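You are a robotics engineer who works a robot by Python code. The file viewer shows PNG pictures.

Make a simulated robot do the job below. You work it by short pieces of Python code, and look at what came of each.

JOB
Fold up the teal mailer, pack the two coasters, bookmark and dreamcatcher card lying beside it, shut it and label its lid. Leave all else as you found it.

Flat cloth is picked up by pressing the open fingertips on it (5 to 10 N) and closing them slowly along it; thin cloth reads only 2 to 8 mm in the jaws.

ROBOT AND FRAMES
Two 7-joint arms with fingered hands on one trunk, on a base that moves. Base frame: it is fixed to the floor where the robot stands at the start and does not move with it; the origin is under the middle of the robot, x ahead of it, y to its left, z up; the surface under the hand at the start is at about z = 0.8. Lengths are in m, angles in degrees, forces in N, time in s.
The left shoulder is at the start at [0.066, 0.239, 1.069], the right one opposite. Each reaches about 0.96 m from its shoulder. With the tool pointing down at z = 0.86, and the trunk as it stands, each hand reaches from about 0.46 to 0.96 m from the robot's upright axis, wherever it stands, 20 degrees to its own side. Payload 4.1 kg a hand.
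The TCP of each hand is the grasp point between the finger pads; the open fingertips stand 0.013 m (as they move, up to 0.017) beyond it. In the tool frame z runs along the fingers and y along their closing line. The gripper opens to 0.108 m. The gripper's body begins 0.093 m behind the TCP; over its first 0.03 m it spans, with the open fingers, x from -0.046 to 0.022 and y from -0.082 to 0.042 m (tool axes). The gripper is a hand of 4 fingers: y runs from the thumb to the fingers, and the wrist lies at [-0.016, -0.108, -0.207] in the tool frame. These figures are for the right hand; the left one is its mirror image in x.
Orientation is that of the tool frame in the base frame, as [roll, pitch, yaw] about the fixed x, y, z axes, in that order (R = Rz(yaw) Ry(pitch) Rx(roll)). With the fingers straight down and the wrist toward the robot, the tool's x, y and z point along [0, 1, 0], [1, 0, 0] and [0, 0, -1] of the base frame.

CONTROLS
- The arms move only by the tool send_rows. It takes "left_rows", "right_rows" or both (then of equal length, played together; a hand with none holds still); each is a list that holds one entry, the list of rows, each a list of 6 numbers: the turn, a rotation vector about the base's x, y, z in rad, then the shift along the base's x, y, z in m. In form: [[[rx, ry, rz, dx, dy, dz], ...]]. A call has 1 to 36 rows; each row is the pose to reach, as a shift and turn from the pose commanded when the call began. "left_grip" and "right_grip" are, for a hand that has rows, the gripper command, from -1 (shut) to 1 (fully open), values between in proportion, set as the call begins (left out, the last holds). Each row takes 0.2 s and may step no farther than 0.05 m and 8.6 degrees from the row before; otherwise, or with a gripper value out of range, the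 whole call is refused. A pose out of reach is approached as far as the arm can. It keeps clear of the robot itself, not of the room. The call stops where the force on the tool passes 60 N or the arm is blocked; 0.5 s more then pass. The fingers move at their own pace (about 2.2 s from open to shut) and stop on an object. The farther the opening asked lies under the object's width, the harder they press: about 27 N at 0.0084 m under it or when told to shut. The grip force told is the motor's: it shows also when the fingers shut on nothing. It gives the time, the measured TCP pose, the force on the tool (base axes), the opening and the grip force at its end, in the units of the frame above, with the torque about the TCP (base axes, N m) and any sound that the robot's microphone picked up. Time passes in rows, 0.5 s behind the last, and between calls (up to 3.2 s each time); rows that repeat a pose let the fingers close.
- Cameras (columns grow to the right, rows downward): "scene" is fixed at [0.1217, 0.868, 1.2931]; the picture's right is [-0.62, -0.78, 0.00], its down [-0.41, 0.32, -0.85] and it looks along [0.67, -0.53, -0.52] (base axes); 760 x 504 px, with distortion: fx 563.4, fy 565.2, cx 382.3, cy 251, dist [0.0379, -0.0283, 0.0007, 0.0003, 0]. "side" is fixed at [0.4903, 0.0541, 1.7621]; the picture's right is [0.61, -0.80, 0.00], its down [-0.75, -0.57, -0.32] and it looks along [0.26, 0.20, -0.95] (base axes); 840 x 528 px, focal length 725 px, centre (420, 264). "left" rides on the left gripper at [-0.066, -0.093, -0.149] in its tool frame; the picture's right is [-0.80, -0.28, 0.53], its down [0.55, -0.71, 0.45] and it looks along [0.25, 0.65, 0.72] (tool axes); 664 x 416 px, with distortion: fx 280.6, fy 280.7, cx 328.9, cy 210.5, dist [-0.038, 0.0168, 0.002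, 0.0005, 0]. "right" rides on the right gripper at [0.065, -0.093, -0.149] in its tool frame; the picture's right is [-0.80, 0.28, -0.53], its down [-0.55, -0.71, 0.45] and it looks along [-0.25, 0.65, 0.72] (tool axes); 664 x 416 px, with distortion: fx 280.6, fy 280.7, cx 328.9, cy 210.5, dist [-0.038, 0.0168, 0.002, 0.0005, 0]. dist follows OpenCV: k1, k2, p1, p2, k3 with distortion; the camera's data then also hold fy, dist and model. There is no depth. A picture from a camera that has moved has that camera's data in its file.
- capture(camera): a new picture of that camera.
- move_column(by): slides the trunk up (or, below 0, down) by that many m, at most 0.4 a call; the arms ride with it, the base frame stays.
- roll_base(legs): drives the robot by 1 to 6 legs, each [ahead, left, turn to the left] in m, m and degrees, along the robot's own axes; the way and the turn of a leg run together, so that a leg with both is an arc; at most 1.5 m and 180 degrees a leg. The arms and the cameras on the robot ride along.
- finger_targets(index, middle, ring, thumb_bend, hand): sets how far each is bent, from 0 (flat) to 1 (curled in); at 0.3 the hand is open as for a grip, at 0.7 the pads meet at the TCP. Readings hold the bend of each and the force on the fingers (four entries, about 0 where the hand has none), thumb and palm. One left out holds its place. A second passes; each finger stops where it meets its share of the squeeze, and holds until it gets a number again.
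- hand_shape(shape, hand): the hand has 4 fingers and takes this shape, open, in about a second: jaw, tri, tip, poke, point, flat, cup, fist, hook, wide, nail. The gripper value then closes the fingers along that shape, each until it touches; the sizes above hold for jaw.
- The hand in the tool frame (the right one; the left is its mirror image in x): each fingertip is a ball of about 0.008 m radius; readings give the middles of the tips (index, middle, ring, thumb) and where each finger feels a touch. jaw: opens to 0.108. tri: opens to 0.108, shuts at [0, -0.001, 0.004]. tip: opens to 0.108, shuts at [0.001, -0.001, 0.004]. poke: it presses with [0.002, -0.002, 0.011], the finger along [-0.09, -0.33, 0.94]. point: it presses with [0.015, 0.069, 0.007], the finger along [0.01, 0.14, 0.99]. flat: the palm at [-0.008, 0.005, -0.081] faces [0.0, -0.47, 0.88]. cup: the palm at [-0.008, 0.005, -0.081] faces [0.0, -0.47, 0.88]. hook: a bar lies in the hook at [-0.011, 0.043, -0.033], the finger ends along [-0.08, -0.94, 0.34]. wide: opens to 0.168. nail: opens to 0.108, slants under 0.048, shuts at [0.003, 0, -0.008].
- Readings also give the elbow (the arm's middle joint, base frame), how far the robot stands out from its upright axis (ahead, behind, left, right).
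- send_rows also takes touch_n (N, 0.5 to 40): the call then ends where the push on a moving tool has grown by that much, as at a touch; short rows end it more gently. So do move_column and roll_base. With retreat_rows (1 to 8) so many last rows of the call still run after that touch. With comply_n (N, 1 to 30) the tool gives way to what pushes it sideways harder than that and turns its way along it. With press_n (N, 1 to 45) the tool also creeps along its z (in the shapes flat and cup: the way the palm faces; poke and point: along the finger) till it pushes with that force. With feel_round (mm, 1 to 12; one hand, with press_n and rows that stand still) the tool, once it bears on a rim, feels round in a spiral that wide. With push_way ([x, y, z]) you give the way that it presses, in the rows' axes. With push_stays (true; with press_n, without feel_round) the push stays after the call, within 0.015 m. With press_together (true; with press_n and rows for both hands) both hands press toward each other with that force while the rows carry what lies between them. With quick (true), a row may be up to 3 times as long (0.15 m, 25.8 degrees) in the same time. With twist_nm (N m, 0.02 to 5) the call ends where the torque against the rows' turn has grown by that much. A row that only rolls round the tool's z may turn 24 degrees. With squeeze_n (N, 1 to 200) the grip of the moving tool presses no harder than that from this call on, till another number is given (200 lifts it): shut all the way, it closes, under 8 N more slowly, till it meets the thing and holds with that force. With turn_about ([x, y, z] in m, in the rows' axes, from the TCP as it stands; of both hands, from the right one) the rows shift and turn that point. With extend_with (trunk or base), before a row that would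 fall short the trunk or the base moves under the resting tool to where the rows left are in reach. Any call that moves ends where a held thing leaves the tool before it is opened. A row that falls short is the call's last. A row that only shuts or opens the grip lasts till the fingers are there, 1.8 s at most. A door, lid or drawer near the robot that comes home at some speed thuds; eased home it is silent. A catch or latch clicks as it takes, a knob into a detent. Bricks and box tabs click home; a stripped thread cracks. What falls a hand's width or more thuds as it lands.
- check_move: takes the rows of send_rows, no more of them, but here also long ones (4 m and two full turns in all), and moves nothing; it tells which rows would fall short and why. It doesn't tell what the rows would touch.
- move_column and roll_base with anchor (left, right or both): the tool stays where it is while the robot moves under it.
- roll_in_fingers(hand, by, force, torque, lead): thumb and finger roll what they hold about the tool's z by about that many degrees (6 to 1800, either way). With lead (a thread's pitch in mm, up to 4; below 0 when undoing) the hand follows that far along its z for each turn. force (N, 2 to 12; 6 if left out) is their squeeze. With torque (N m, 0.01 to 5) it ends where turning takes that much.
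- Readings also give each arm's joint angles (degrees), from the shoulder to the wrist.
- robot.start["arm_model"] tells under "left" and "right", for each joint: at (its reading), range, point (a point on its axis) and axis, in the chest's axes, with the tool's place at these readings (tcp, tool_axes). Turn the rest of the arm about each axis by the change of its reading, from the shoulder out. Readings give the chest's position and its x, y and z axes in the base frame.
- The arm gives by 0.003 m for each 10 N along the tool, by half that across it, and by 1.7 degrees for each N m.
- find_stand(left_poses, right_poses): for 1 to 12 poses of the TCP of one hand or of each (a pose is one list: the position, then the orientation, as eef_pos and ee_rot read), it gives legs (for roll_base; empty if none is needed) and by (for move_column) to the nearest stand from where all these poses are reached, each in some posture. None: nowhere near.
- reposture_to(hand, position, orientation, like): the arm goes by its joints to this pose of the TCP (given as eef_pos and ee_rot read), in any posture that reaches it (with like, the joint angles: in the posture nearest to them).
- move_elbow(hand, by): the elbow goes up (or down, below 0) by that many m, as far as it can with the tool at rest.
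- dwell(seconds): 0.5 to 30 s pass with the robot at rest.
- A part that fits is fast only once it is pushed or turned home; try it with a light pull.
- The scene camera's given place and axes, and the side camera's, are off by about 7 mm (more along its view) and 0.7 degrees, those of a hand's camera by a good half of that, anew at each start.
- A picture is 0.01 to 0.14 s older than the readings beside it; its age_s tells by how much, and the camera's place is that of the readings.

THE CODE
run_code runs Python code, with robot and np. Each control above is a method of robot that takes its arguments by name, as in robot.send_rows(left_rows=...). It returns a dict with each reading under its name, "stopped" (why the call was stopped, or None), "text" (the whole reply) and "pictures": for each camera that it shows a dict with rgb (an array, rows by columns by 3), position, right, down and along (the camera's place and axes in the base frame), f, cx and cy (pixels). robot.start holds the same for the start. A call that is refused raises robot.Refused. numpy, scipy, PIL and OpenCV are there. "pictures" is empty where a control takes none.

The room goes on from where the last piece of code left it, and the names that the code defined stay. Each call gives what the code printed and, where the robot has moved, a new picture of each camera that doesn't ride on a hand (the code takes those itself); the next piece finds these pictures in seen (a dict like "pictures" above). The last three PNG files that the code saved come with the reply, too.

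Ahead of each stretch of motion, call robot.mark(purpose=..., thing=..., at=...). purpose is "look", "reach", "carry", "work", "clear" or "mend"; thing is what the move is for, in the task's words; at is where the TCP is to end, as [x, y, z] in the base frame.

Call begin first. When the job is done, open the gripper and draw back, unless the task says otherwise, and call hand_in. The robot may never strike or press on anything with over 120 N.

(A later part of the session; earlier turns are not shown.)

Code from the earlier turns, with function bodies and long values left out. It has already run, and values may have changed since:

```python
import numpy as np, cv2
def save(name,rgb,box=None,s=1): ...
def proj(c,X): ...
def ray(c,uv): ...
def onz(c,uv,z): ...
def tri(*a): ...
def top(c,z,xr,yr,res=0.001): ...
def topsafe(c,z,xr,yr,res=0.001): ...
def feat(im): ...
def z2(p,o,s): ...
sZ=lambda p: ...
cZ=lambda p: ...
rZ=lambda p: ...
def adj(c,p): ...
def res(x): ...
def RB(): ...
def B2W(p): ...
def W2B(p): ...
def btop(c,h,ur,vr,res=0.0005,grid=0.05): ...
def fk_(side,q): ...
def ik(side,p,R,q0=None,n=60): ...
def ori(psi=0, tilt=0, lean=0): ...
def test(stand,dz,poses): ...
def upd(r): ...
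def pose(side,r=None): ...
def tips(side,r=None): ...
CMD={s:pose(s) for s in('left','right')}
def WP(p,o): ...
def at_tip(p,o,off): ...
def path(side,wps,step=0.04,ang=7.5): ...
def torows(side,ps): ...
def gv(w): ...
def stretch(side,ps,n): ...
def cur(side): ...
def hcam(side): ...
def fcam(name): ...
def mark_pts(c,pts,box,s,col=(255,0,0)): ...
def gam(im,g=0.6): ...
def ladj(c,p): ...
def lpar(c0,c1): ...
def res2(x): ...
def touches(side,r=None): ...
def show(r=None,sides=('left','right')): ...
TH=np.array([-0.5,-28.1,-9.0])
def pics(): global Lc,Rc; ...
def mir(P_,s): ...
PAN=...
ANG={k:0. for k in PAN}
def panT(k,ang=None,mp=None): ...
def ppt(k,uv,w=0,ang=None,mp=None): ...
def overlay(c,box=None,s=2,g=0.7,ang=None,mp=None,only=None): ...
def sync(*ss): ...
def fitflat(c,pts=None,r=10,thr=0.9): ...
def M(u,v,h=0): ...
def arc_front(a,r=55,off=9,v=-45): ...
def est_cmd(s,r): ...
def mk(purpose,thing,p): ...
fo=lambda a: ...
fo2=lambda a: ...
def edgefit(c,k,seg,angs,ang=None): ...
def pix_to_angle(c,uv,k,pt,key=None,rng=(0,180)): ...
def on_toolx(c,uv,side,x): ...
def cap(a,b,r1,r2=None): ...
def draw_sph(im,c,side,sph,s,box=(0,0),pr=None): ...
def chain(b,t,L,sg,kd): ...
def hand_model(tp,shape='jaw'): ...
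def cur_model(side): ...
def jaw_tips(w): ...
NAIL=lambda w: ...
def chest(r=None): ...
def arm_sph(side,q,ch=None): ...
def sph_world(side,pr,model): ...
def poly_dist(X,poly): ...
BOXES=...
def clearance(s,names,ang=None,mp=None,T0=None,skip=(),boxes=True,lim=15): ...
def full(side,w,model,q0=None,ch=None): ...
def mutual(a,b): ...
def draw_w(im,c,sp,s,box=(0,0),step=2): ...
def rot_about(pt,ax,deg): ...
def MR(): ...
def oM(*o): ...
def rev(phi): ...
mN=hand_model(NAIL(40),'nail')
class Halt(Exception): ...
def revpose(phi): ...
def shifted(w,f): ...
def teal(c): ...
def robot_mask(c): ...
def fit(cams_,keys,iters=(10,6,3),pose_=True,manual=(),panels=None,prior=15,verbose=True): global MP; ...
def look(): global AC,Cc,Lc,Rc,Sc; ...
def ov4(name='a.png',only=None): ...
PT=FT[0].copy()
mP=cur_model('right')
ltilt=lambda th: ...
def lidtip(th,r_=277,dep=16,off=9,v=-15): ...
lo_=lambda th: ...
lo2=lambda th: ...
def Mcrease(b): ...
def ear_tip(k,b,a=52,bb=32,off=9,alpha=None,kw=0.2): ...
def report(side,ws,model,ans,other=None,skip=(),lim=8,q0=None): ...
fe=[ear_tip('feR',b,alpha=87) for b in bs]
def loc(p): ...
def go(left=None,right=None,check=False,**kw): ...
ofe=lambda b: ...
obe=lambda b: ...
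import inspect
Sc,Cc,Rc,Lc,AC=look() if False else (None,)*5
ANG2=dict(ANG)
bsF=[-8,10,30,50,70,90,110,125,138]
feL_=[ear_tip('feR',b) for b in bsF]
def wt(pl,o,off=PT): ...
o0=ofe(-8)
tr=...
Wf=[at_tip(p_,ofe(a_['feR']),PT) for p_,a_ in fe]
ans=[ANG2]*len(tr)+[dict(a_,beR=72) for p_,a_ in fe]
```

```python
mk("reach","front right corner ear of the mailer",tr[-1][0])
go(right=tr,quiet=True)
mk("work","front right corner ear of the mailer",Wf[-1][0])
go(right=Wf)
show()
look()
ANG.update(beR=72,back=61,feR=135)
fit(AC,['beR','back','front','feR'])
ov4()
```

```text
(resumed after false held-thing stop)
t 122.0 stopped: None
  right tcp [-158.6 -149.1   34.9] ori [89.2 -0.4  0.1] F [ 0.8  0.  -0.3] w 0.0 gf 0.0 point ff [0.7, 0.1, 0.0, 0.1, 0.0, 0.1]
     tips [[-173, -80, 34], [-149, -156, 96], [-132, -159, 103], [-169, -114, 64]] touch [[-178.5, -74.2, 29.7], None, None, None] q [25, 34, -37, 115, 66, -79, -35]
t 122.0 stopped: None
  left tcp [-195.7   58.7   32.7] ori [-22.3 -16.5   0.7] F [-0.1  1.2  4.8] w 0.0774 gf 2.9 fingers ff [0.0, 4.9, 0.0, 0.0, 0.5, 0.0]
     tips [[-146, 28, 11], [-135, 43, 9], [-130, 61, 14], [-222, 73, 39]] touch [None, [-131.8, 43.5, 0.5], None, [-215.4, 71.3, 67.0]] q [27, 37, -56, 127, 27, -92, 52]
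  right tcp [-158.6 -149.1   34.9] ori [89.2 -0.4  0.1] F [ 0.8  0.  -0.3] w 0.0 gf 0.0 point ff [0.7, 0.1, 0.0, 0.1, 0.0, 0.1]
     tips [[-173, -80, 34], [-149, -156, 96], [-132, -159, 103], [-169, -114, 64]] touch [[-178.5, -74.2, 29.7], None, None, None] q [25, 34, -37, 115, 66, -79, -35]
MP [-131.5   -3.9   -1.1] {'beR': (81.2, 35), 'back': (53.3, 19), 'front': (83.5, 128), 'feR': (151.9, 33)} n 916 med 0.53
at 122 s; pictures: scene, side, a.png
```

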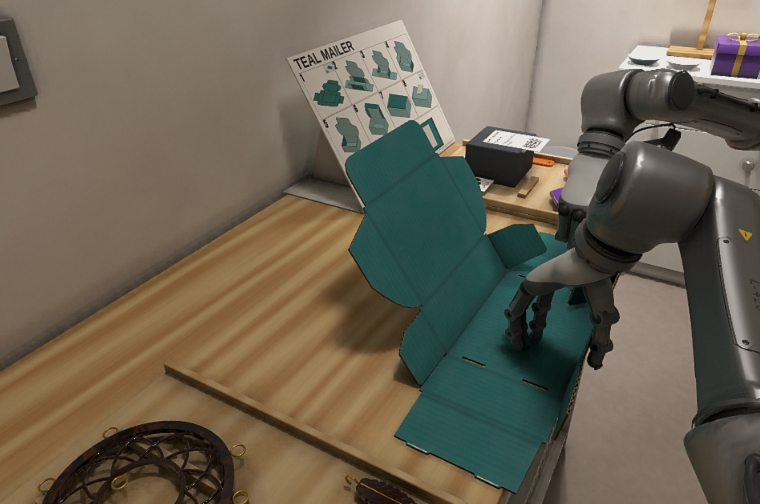

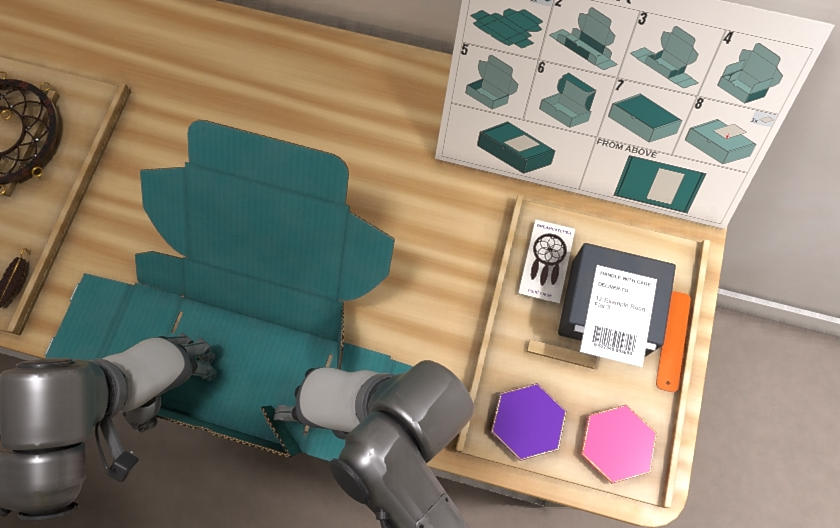

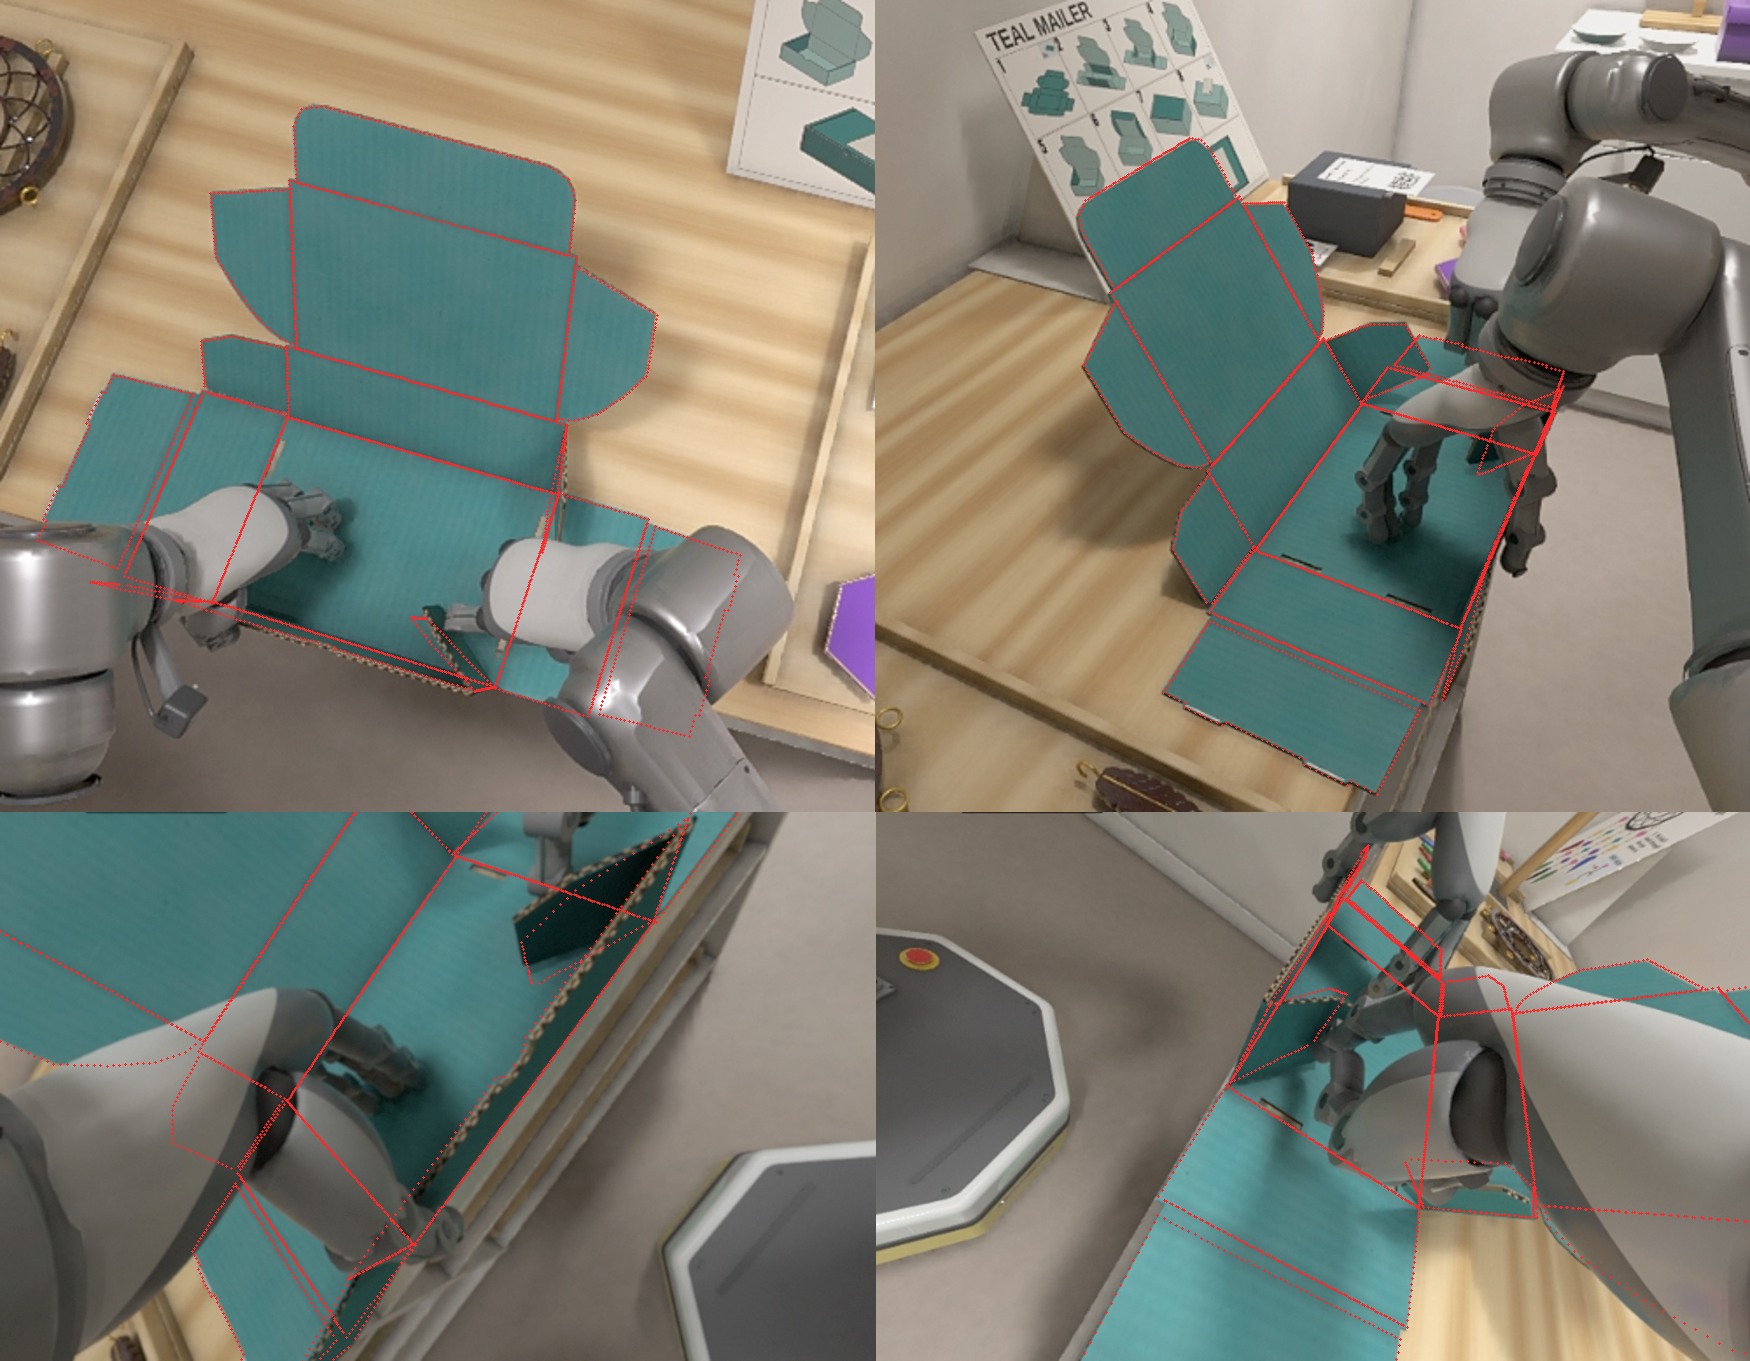

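```python
for k_,v_ in PAN.items(): print(k_,v_)
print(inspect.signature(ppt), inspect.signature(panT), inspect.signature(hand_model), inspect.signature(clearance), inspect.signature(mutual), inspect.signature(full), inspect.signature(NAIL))
print(BOXES)
print(type(mN), len(mN)); print(mN)
print(NAIL(40), NAIL(20))
print(np.round(ppt('inR',(0,-245),0,ANG),1))
print(CMD)
```

```text
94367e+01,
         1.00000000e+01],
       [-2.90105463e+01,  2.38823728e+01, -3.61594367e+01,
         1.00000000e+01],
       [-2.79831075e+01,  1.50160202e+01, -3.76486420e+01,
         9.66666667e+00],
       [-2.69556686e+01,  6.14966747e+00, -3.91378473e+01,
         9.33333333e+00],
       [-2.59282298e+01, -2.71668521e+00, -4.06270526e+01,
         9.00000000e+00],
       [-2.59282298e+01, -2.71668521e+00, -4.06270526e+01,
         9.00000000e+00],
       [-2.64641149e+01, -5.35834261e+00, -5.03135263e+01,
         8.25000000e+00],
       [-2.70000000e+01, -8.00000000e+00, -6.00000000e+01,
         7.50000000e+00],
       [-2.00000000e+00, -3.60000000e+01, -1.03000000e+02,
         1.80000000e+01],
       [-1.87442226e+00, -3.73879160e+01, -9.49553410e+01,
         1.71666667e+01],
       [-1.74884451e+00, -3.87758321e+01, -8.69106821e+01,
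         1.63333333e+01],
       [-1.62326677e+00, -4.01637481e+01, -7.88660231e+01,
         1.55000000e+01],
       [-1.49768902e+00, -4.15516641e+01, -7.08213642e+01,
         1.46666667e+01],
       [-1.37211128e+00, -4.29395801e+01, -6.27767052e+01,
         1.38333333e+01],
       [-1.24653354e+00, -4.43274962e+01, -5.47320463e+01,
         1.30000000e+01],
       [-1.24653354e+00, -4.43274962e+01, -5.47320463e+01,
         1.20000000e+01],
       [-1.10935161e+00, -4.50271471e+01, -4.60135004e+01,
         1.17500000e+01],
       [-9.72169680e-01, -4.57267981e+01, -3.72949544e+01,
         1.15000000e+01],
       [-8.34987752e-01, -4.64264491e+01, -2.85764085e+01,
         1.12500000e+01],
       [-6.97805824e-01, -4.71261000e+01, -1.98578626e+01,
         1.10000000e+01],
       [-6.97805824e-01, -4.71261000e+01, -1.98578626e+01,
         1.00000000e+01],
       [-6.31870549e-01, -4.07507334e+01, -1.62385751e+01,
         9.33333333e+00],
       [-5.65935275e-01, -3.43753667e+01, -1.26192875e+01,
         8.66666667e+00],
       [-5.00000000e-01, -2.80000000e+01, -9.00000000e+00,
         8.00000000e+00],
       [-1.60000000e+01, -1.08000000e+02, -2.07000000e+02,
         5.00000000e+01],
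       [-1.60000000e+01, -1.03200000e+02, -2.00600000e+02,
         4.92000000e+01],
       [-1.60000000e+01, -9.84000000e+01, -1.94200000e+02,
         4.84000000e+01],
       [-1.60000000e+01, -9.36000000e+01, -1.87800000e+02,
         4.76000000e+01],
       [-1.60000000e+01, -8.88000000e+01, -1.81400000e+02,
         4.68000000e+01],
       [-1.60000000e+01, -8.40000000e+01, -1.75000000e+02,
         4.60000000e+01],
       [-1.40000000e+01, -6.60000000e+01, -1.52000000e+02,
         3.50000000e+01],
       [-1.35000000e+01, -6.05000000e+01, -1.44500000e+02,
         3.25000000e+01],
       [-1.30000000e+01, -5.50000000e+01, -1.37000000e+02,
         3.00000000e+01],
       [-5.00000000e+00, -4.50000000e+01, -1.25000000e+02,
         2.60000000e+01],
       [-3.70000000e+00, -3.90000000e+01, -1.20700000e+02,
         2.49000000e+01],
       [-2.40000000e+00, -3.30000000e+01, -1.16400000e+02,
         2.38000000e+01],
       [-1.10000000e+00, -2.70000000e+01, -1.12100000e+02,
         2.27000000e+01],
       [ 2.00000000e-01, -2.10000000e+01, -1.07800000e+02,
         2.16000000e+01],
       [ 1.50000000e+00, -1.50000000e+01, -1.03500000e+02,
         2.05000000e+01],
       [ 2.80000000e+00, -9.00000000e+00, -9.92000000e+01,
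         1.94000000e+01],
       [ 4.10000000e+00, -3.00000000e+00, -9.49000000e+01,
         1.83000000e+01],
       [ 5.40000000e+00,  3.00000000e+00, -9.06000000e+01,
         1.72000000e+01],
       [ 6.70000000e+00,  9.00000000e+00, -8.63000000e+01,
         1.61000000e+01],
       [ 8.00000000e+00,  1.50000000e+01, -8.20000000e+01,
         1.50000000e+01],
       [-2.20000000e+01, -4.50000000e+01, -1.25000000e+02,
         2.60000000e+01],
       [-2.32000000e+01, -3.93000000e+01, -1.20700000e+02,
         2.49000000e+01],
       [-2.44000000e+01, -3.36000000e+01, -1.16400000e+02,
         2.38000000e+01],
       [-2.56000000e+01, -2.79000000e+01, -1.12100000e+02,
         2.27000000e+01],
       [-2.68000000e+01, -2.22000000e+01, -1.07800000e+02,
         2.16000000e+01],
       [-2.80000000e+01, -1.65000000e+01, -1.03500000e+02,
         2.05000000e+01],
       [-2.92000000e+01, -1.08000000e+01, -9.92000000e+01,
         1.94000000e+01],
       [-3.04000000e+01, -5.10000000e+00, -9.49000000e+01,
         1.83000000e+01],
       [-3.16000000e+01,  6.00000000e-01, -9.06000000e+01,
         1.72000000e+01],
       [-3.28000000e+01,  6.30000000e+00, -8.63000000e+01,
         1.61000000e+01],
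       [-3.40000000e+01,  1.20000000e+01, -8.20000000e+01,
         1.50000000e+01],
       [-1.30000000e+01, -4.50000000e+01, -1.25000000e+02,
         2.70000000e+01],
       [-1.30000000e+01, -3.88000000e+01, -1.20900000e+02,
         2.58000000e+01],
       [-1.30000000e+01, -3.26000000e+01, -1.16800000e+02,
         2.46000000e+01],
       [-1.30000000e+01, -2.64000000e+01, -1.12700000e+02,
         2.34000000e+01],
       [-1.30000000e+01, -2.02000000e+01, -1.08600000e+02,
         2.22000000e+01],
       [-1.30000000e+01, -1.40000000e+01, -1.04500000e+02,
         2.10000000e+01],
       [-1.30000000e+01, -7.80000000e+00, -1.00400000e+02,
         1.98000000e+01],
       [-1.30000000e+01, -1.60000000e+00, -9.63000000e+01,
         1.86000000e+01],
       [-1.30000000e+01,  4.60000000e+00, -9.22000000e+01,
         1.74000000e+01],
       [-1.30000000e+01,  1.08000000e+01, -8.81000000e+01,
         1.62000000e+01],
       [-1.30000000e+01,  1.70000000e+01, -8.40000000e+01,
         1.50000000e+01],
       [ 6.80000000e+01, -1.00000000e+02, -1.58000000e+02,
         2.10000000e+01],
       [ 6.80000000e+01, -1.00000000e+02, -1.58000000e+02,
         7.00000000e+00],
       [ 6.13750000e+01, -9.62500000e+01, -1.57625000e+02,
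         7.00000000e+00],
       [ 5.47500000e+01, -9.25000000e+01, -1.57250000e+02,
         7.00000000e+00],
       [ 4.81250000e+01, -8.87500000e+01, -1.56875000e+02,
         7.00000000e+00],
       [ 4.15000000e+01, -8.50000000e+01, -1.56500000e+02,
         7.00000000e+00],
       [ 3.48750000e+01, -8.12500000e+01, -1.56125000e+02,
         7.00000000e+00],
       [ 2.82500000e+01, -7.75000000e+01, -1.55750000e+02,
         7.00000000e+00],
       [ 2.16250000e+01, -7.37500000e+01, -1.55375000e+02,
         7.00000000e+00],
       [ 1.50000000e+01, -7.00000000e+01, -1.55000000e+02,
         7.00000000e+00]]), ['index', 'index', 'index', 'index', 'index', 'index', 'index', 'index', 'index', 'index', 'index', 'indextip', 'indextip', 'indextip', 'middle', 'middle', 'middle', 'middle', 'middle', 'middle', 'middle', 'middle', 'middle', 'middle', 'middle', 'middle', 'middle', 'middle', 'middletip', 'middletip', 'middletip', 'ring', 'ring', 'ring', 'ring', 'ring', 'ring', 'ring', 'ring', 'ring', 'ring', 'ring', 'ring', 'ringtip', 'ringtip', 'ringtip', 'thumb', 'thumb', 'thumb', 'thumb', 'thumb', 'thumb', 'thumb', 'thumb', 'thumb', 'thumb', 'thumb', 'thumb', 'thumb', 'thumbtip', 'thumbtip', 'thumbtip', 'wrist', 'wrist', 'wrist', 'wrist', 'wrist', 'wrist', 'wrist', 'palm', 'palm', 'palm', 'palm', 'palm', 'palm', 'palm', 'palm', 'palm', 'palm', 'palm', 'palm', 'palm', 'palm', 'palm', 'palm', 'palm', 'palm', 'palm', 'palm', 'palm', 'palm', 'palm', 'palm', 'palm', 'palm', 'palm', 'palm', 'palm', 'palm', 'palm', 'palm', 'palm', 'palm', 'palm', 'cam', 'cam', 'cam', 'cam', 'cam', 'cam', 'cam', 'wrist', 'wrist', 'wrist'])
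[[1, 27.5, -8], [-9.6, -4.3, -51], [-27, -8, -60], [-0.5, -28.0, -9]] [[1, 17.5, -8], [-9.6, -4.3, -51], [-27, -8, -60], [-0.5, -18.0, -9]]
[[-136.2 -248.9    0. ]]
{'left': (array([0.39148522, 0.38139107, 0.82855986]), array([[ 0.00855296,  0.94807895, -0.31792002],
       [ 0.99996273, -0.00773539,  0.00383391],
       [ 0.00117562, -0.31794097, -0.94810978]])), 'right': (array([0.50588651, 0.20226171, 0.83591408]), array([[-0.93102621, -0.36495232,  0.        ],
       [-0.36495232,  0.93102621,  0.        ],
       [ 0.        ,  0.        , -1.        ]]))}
at 122 s; pictures: none, as the robot has not moved
```

```python
np.set_printoptions(suppress=True,precision=1,linewidth=200)
for k_,v_ in PAN.items():
    if k_.endswith('L'): continue
    print(k_,[np.round(np.array(x),1).tolist() if not isinstance(x,(str,type(None))) else x for x in (v_.values() if isinstance(v_,dict) else v_)])
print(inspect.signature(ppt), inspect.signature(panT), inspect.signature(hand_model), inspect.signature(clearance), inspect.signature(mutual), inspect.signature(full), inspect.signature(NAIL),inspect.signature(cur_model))
print(BOXES)
```

```text
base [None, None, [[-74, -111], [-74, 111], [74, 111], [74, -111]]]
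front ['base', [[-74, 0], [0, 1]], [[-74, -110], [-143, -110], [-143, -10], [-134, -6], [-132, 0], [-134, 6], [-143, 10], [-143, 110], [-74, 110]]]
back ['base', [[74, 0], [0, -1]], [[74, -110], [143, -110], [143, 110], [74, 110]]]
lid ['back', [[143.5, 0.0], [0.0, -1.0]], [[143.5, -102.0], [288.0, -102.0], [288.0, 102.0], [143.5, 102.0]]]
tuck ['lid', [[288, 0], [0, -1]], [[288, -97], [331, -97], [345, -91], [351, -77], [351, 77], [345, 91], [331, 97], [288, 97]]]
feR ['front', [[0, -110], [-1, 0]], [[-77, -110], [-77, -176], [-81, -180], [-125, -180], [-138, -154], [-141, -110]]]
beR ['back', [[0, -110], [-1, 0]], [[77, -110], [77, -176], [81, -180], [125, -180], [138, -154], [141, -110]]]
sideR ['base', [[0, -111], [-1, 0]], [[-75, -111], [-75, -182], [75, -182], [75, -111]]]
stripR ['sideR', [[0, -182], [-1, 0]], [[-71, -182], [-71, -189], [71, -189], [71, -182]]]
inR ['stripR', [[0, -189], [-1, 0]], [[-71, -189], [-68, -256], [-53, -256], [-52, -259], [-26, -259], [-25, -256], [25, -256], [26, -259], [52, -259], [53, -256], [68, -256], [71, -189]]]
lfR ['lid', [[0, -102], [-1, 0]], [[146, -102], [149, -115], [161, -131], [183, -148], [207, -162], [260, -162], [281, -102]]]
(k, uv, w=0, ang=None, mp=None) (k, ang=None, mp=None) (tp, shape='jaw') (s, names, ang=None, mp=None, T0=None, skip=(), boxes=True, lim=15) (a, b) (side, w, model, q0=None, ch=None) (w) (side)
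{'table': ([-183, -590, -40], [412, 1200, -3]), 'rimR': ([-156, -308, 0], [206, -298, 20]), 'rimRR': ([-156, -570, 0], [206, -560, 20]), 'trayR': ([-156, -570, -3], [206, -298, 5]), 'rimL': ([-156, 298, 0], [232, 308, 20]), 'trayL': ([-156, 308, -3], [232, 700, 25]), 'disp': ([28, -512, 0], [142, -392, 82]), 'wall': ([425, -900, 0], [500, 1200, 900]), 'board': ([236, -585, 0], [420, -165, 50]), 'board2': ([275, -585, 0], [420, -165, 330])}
at 122 s; pictures: none, as the robot has not moved
```

```python
ANG.update(feR=84,front=89)
def side_tip(side,phi,st,inn,u,d=243,off=11):
    an=dict(ANG); s=side
    an['side'+s]=phi; an['strip'+s]=st; an['in'+s]=inn
    sg=-1 if s=='R' else 1
    return ppt('in'+s,(u,sg*d),-off,an)[0],an
print(loc(side_tip('R',0,0,0,-62)[0]),loc(side_tip('R',90,0,0,0)[0]),loc(side_tip('R',90,80,5,0)[0]))
ret=[wt((-38,-130,37),ofe(120)),(M(-55,-245,52),oM(75,15,0))]
oH=oM(65,35,0)
hookR=[wt((-64,-285,12),oH,TH),wt((-64,-278,-13),oH,TH),wt((-63,-246,-13),oH,TH)]
S1=[]
for phi,st,inn,u,ps,tl in [(4,5,5,-62,65,35),(15,7,7,-60,65,35),(30,7,7,-50,67,35),(45,7,7,-38,70,35),(60,7,7,-25,72,35),(75,7,7,-12,75,35),(90,7,7,0,75,35),(94,22,8,3,75,30),(94,42,8,5,75,25),(94,60,8,5,75,18),(94,74,8,5,75,12)]:
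    p_,an=side_tip('R',phi,st,inn,u)
    S1.append((at_tip(p_,oM(ps,tl,0),TH),an))
WS1=[s[0] for s in S1]
mL=cur_model('left')
oth=full('left',cur('left'),mL)
report('right',ret,mP,[ANG]*2)
report('right',hookR+WS1,mN,[ANG]*3+[s[1] for s in S1],other=oth)
go(right=ret+hookR+WS1,check=True)
```

```text
[ -62. -243.  -11.] [   0. -122.  132.] [  0.  -51.3  87.9]
0 [-159 -203   36] {'indextip/feR': 6}  [115 -78 -39] 
1 [-191 -248   52] {}  [123 -65 -40] 
0 [-189 -262   21] {} ('index', 'index', 247) [114 -51 -62] 
1 [-189 -255   -4] {} ('index', 'index', 242) [111 -50 -66] 
2 [-187 -223   -4] {'thumb/inR': 3, 'thumbtip/inR': 2} ('index', 'index', 210) [113 -48 -62] 
3 [-186 -221   17] {'thumb/inR': 3, 'thumbtip/inR': 0} ('index', 'index', 206) [116 -48 -58] 
4 [-184 -216   46] {'thumb/inR': 7, 'thumbtip/inR': 0} ('index', 'index', 199) [120 -48 -52] 
5 [-175 -202   78] {'thumbtip/inR': 0} ('index', 'index', 185) [122 -49 -46] 
6 [-164 -179  105] {'thumbtip/inR': 0} ('index', 'index', 167) [123 -51 -42] 
7 [-151 -151  126] {'thumbtip/inR': 0} ('index', 'index', 147) [123 -53 -38] 
8 [-139 -119  138] {'thumbtip/inR': 0} ('indextip', 'index', 123) [121 -54 -36] 
9 [-126  -84  142] {'thumbtip/inR': 0} ('indextip', 'index', 98) [120 -54 -33] 
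10 [-123  -58  134] {'thumbtip/inR': 0} ('indextip', 'index', 73) [119 -56 -26] 
11 [-120  -40  120] {'thumbtip/inR': 0} ('indextip', 'index', 51) [117 -59 -22] 
12 [-120  -27  101] {'thumb/inR': 8, 'thumbtip/inR': 0} ('indextip', 'index', 33) [115 -63 -17] 
13 [-120  -22   84] {'thumb/inR': 5, 'thumbtip/inR': 0} ('index', 'index', 23) [113 -67 -15] 
21 rows: every row is in reach
at 122 s; pictures: scene, side
```

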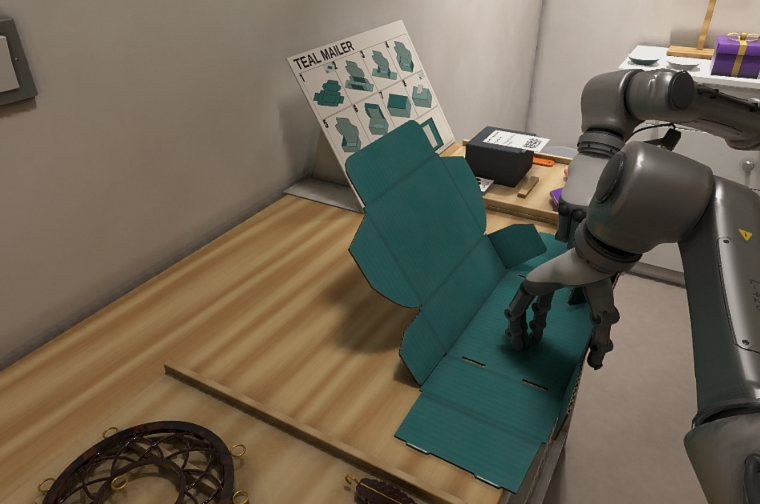

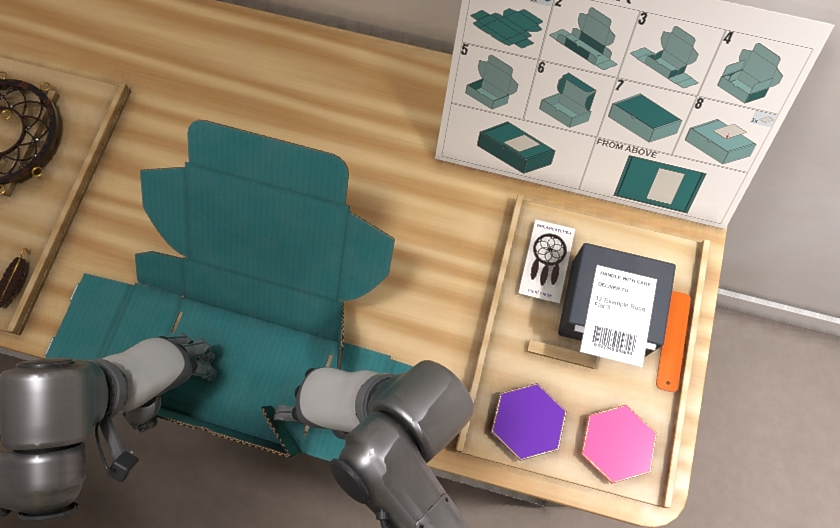

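```python
mk("clear","front right corner ear of the mailer",ret[-1][0])
go(right=ret,quiet=True)
upd(robot.hand_shape(shape='nail',hand='right'))
mk("work","front wall of the mailer, held upright",cur('left')[0])
upd(robot.finger_targets(thumb_bend=0.58,hand='left'))
show()
```

```text
t 126.1 stopped: None
  left tcp [-195.9   58.7   32.8] ori [-22.3 -16.5   0.7] F [-1.2  1.3  5.7] w 0.0728 gf 3.1 fingers ff [0.0, 4.8, 0.1, 0.0, 1.0, 0.0]
     tips [[-146, 28, 12], [-135, 43, 9], [-130, 61, 15], [-219, 70, 36]] touch [None, [-133.3, 43.6, 0.5], None, [-211.8, 69.3, 68.3]] q [27, 37, -56, 126, 27, -92, 52]
  right tcp [-192.7 -248.2   51.7] ori [74.1 15.1  0. ] F [-0.1  0.   0.2] w 0.1038 gf 0.2 nail ff [0.1, 0.0, 0.0, 0.1, 0.0, 0.0]
     tips [[-177, -192, 65], [-187, -267, 100], [-174, -278, 108], [-202, -306, 35]] touch None q [6, 43, -18, 123, 77, -66, -40]
at 126 s; pictures: scene, side
```

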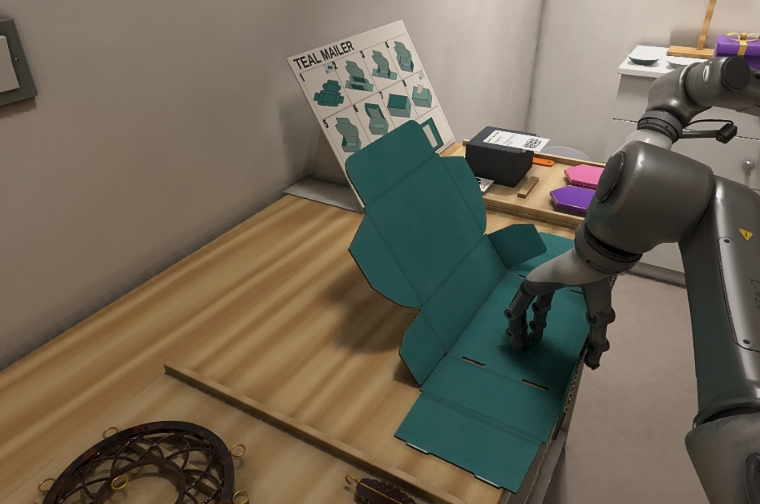

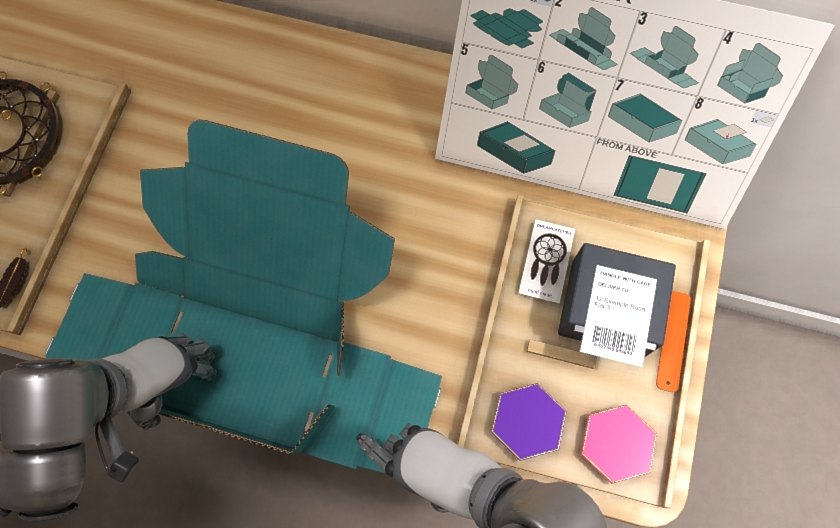

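```python
sync()
pL,RL=cur('left')
mk("work","base of the mailer, held down",pL)
go(left=[(pL+[0,0,-3],RL)]*3,press_n=20,push_way=[0,0,-1],push_stays=True)
look(); fit(AC,['beR','back','front','feR'])
oH=oM(65,35,0)
hookR=[wt((-64,-288,12),oH,TH),wt((-64,-279,-13),oH,TH),wt((-63,-246,-13),oH,TH)]
mk("reach","right side flap of the mailer",hookR[-1][0])
go(right=[(hookR[0][0],hookR[0][1],12),(hookR[1][0],hookR[1][1],8)],rg=40)
show()
look(); ov4()
```

```text
t 127.2 stopped: None
  left tcp [-194.3   59.1   30. ] ori [-22.3 -14.9   0.8] F [-1.3  1.9 16.8] w 0.0724 gf 8.0 fingers ff [0.0, 16.2, 0.0, 0.0, 0.5, 0.0]
     tips [[-144, 28, 10], [-133, 44, 10], [-128, 61, 13], [-217, 71, 32]] touch [None, [-132.3, 43.8, 0.6], None, [-210.1, 69.2, 66.8]] q [26, 37, -57, 126, 25, -90, 52]
MP [-131.8   -3.7   -1.1] {'beR': (75.4, 31), 'back': (53.1, 19), 'front': (88.3, 132), 'feR': (98.8, 19)} n 1049 med 0.53
t 129.7 stopped: None
  right tcp [-187.2 -255.5   -3.5] ori [63.9 35.  -0.1] F [-0.4 -0.1 -0.2] w 0.0401 gf 0.0 nail ff [0.0, 0.0, 0.0, 0.0, 0.0, 0.0]
     tips [[-181, -239, 20], [-192, -289, 36], [-181, -303, 40], [-198, -281, -11]] touch None q [-5, 34, -9, 111, 94, -54, -65]
t 129.7 stopped: None
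  left tcp [-194.    58.6   29.4] ori [-22.2 -14.7   0.9] F [-2.8  1.5 19.4] w 0.0725 gf 10.5 fingers ff [0.1, 18.8, 0.0, 0.1, 0.9, 0.1]
     tips [[-144, 28, 10], [-134, 44, 9], [-128, 61, 13], [-217, 70, 32]] touch [None, [-133.4, 44.0, 1.6], None, [-209.8, 68.5, 68.1]] q [26, 37, -57, 126, 24, -90, 52]
  right tcp [-187.2 -255.5   -3.5] ori [63.9 35.  -0.1] F [-0.4 -0.1 -0.2] w 0.0401 gf 0.0 nail ff [0.0, 0.0, 0.0, 0.0, 0.0, 0.0]
     tips [[-181, -239, 20], [-192, -289, 36], [-181, -303, 40], [-198, -281, -11]] touch None q [-5, 34, -9, 111, 94, -54, -65]
at 130 s; pictures: scene, side, a.png
```

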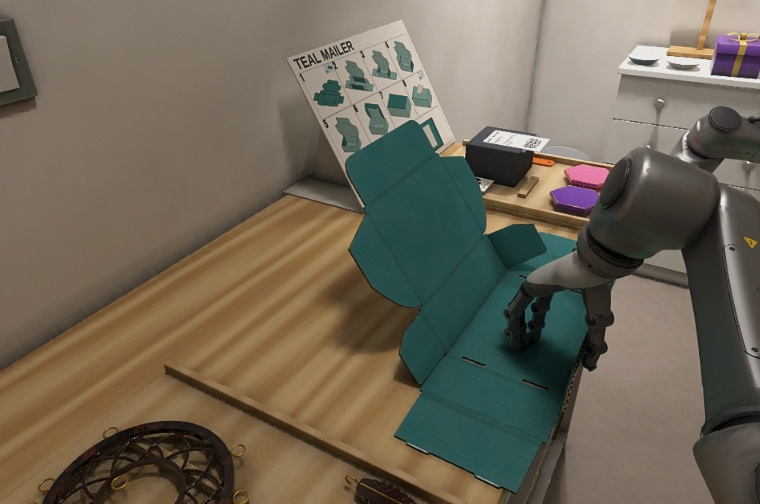

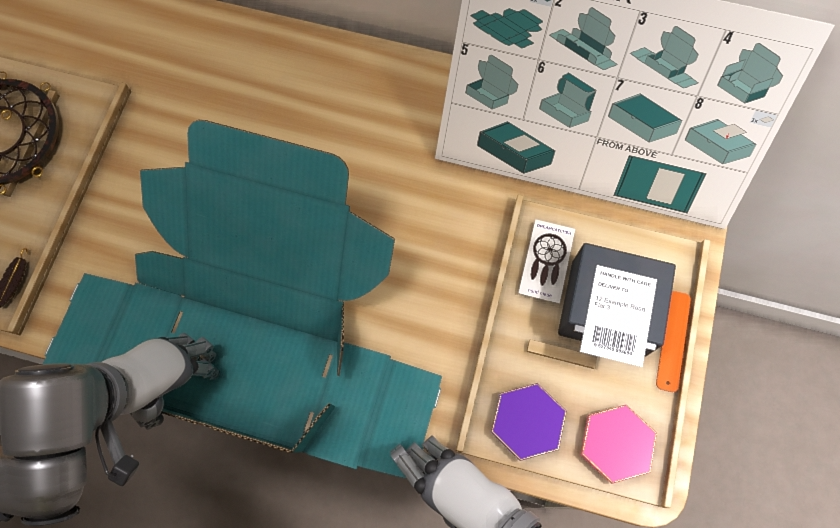

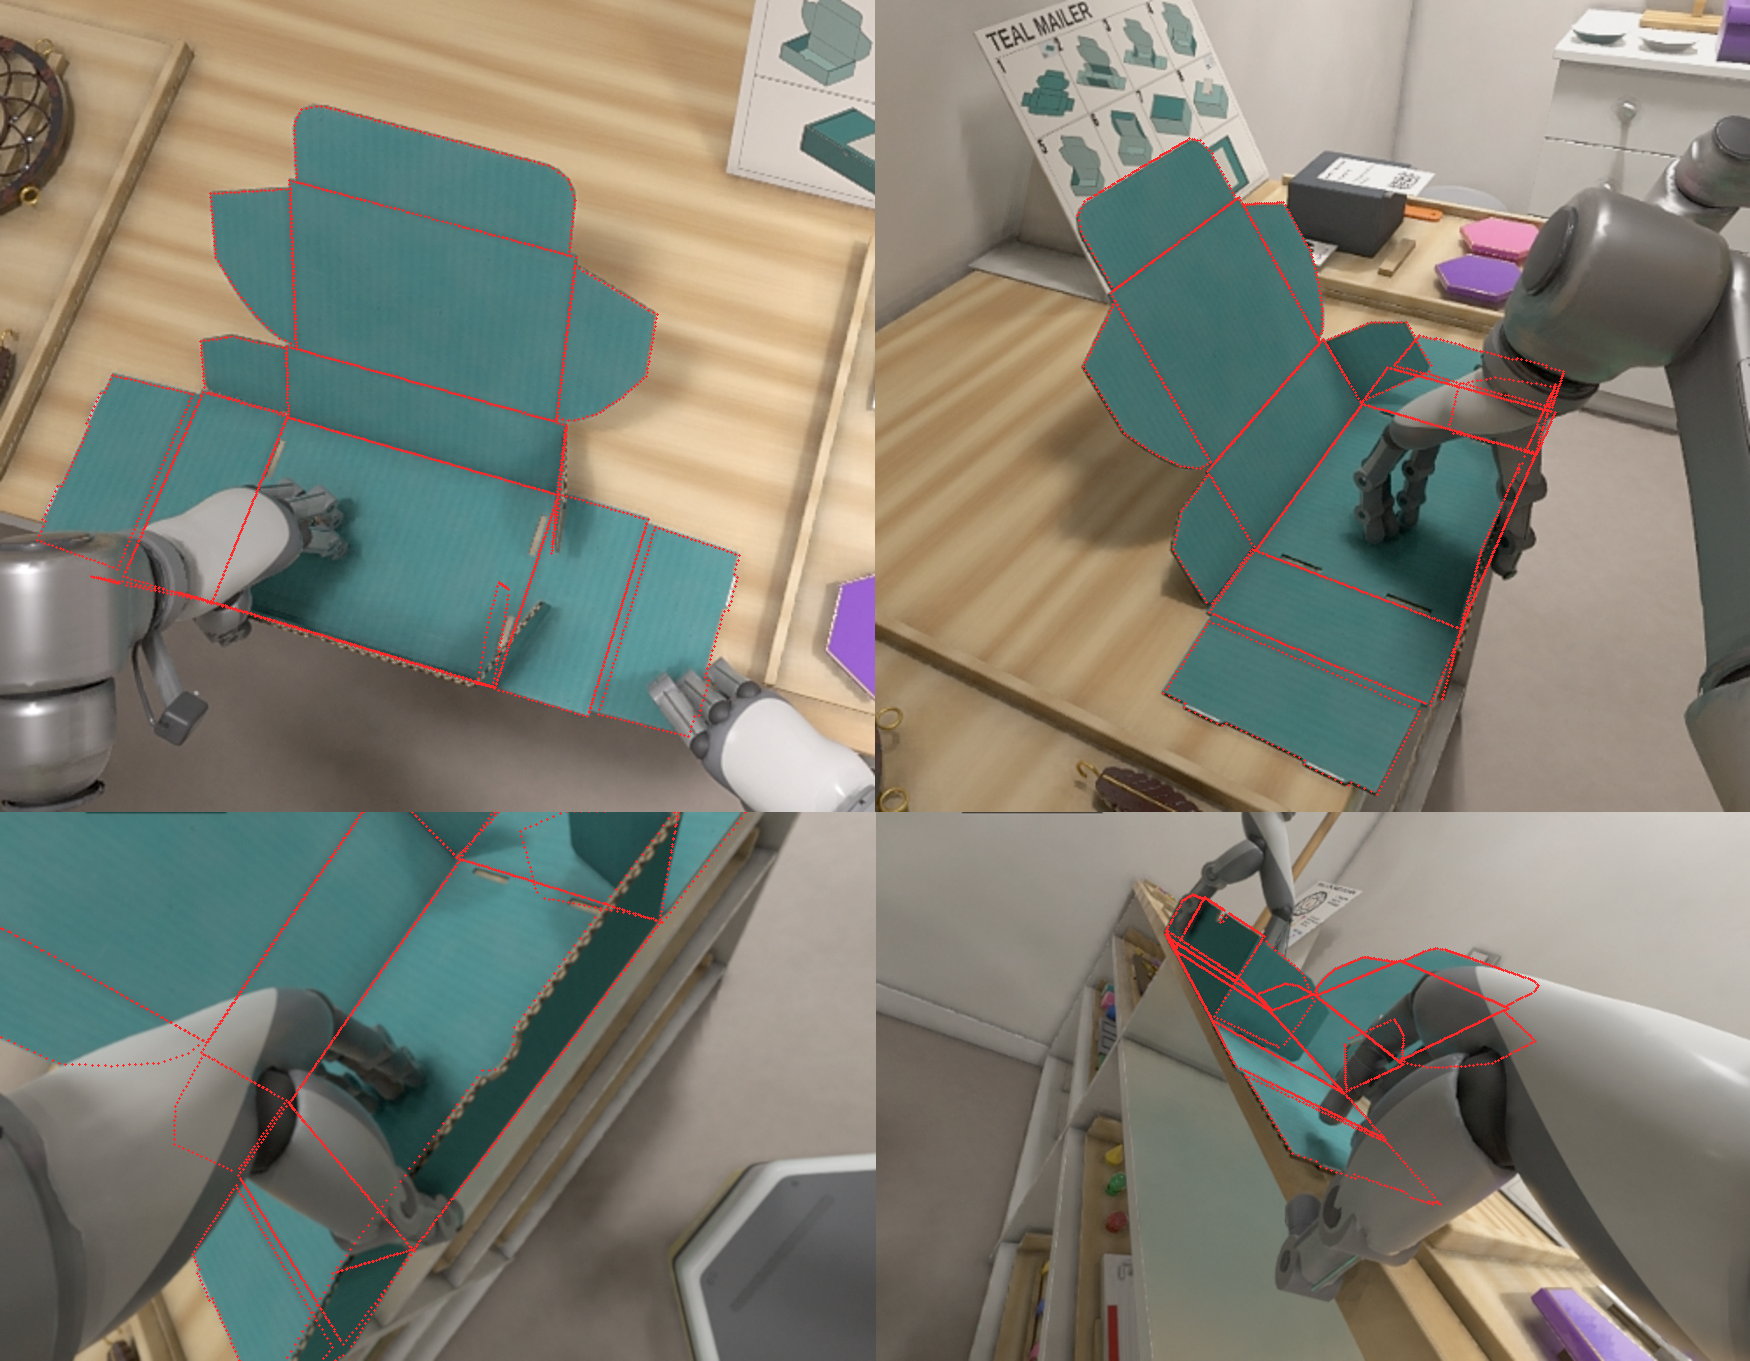

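```python
ANG['feR']=70; ANG['beR']=72
hk=[wt((-61,-268,-16),oH,TH),wt((-60,-244,-15),oH,TH)]
S1=[]
for phi,st,inn,u,ps,tl in [(4,5,5,-59,65,35),(15,7,7,-55,65,35),(30,7,7,-45,67,35),(45,7,7,-35,70,35),(60,7,7,-22,72,35),(75,7,7,-10,75,35),(90,7,7,0,75,35),(94,22,8,3,75,30),(94,42,8,5,75,25),(94,60,8,5,75,18),(94,74,8,5,75,12)]:
    p_,an=side_tip('R',phi,st,inn,u,d=242)
    S1.append((at_tip(p_,oM(ps,tl,0),TH),an))
WS1=[(s[0][0],s[0][1],20) for s in S1]
go(right=[(hk[0][0],hk[0][1],15),(hk[1][0],hk[1][1],15)],quiet=True)
mk("work","right side wall of the mailer",WS1[6][0])
go(right=WS1[:7])
show()
look(); ANG.update(sideR=88,stripR=7,inR=7,feR=88,beR=85); fit(AC,['sideR','stripR','inR','back','front']); ov4()
```

```text
t 134.1 stopped: None
  right tcp [-126.   -85.6  141.4] ori [73.7 35.   0.1] F [-0.2 -1.1  1.2] w 0.0385 gf 0.0 nail ff [0.0, 0.0, 0.0, 0.0, 0.8, 0.0]
     tips [[-122, -68, 164], [-125, -120, 181], [-112, -132, 184], [-132, -112, 132]] touch [None, None, None, [-135.4, -103.3, 125.1]] q [17, 28, -22, 120, 76, -57, -34]
t 134.1 stopped: None
  left tcp [-194.    58.6   29.3] ori [-22.2 -14.7   0.9] F [-0.9  1.9 20.1] w 0.0726 gf 9.7 fingers ff [0.0, 19.5, 0.1, 0.0, 0.8, 0.0]
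     tips [[-144, 28, 10], [-133, 44, 10], [-128, 61, 13], [-217, 70, 32]] touch [None, [-133.0, 43.7, 1.2], None, [-209.8, 68.5, 68.9]] q [26, 37, -57, 126, 24, -90, 52]
  right tcp [-126.   -85.6  141.4] ori [73.7 35.   0.1] F [-0.2 -1.1  1.2] w 0.0385 gf 0.0 nail ff [0.0, 0.0, 0.0, 0.0, 0.8, 0.0]
     tips [[-122, -68, 164], [-125, -120, 181], [-112, -132, 184], [-132, -112, 132]] touch [None, None, None, [-135.4, -103.3, 125.1]] q [17, 28, -22, 120, 76, -57, -34]
MP [-131.2   -3.9   -1. ] {'sideR': (87.2, 46), 'stripR': (7.8, 0), 'inR': (16.6, 25), 'back': (53.4, 14), 'front': (88.4, 109)} n 858 med 0.5
at 134 s; pictures: scene, side, a.png
```

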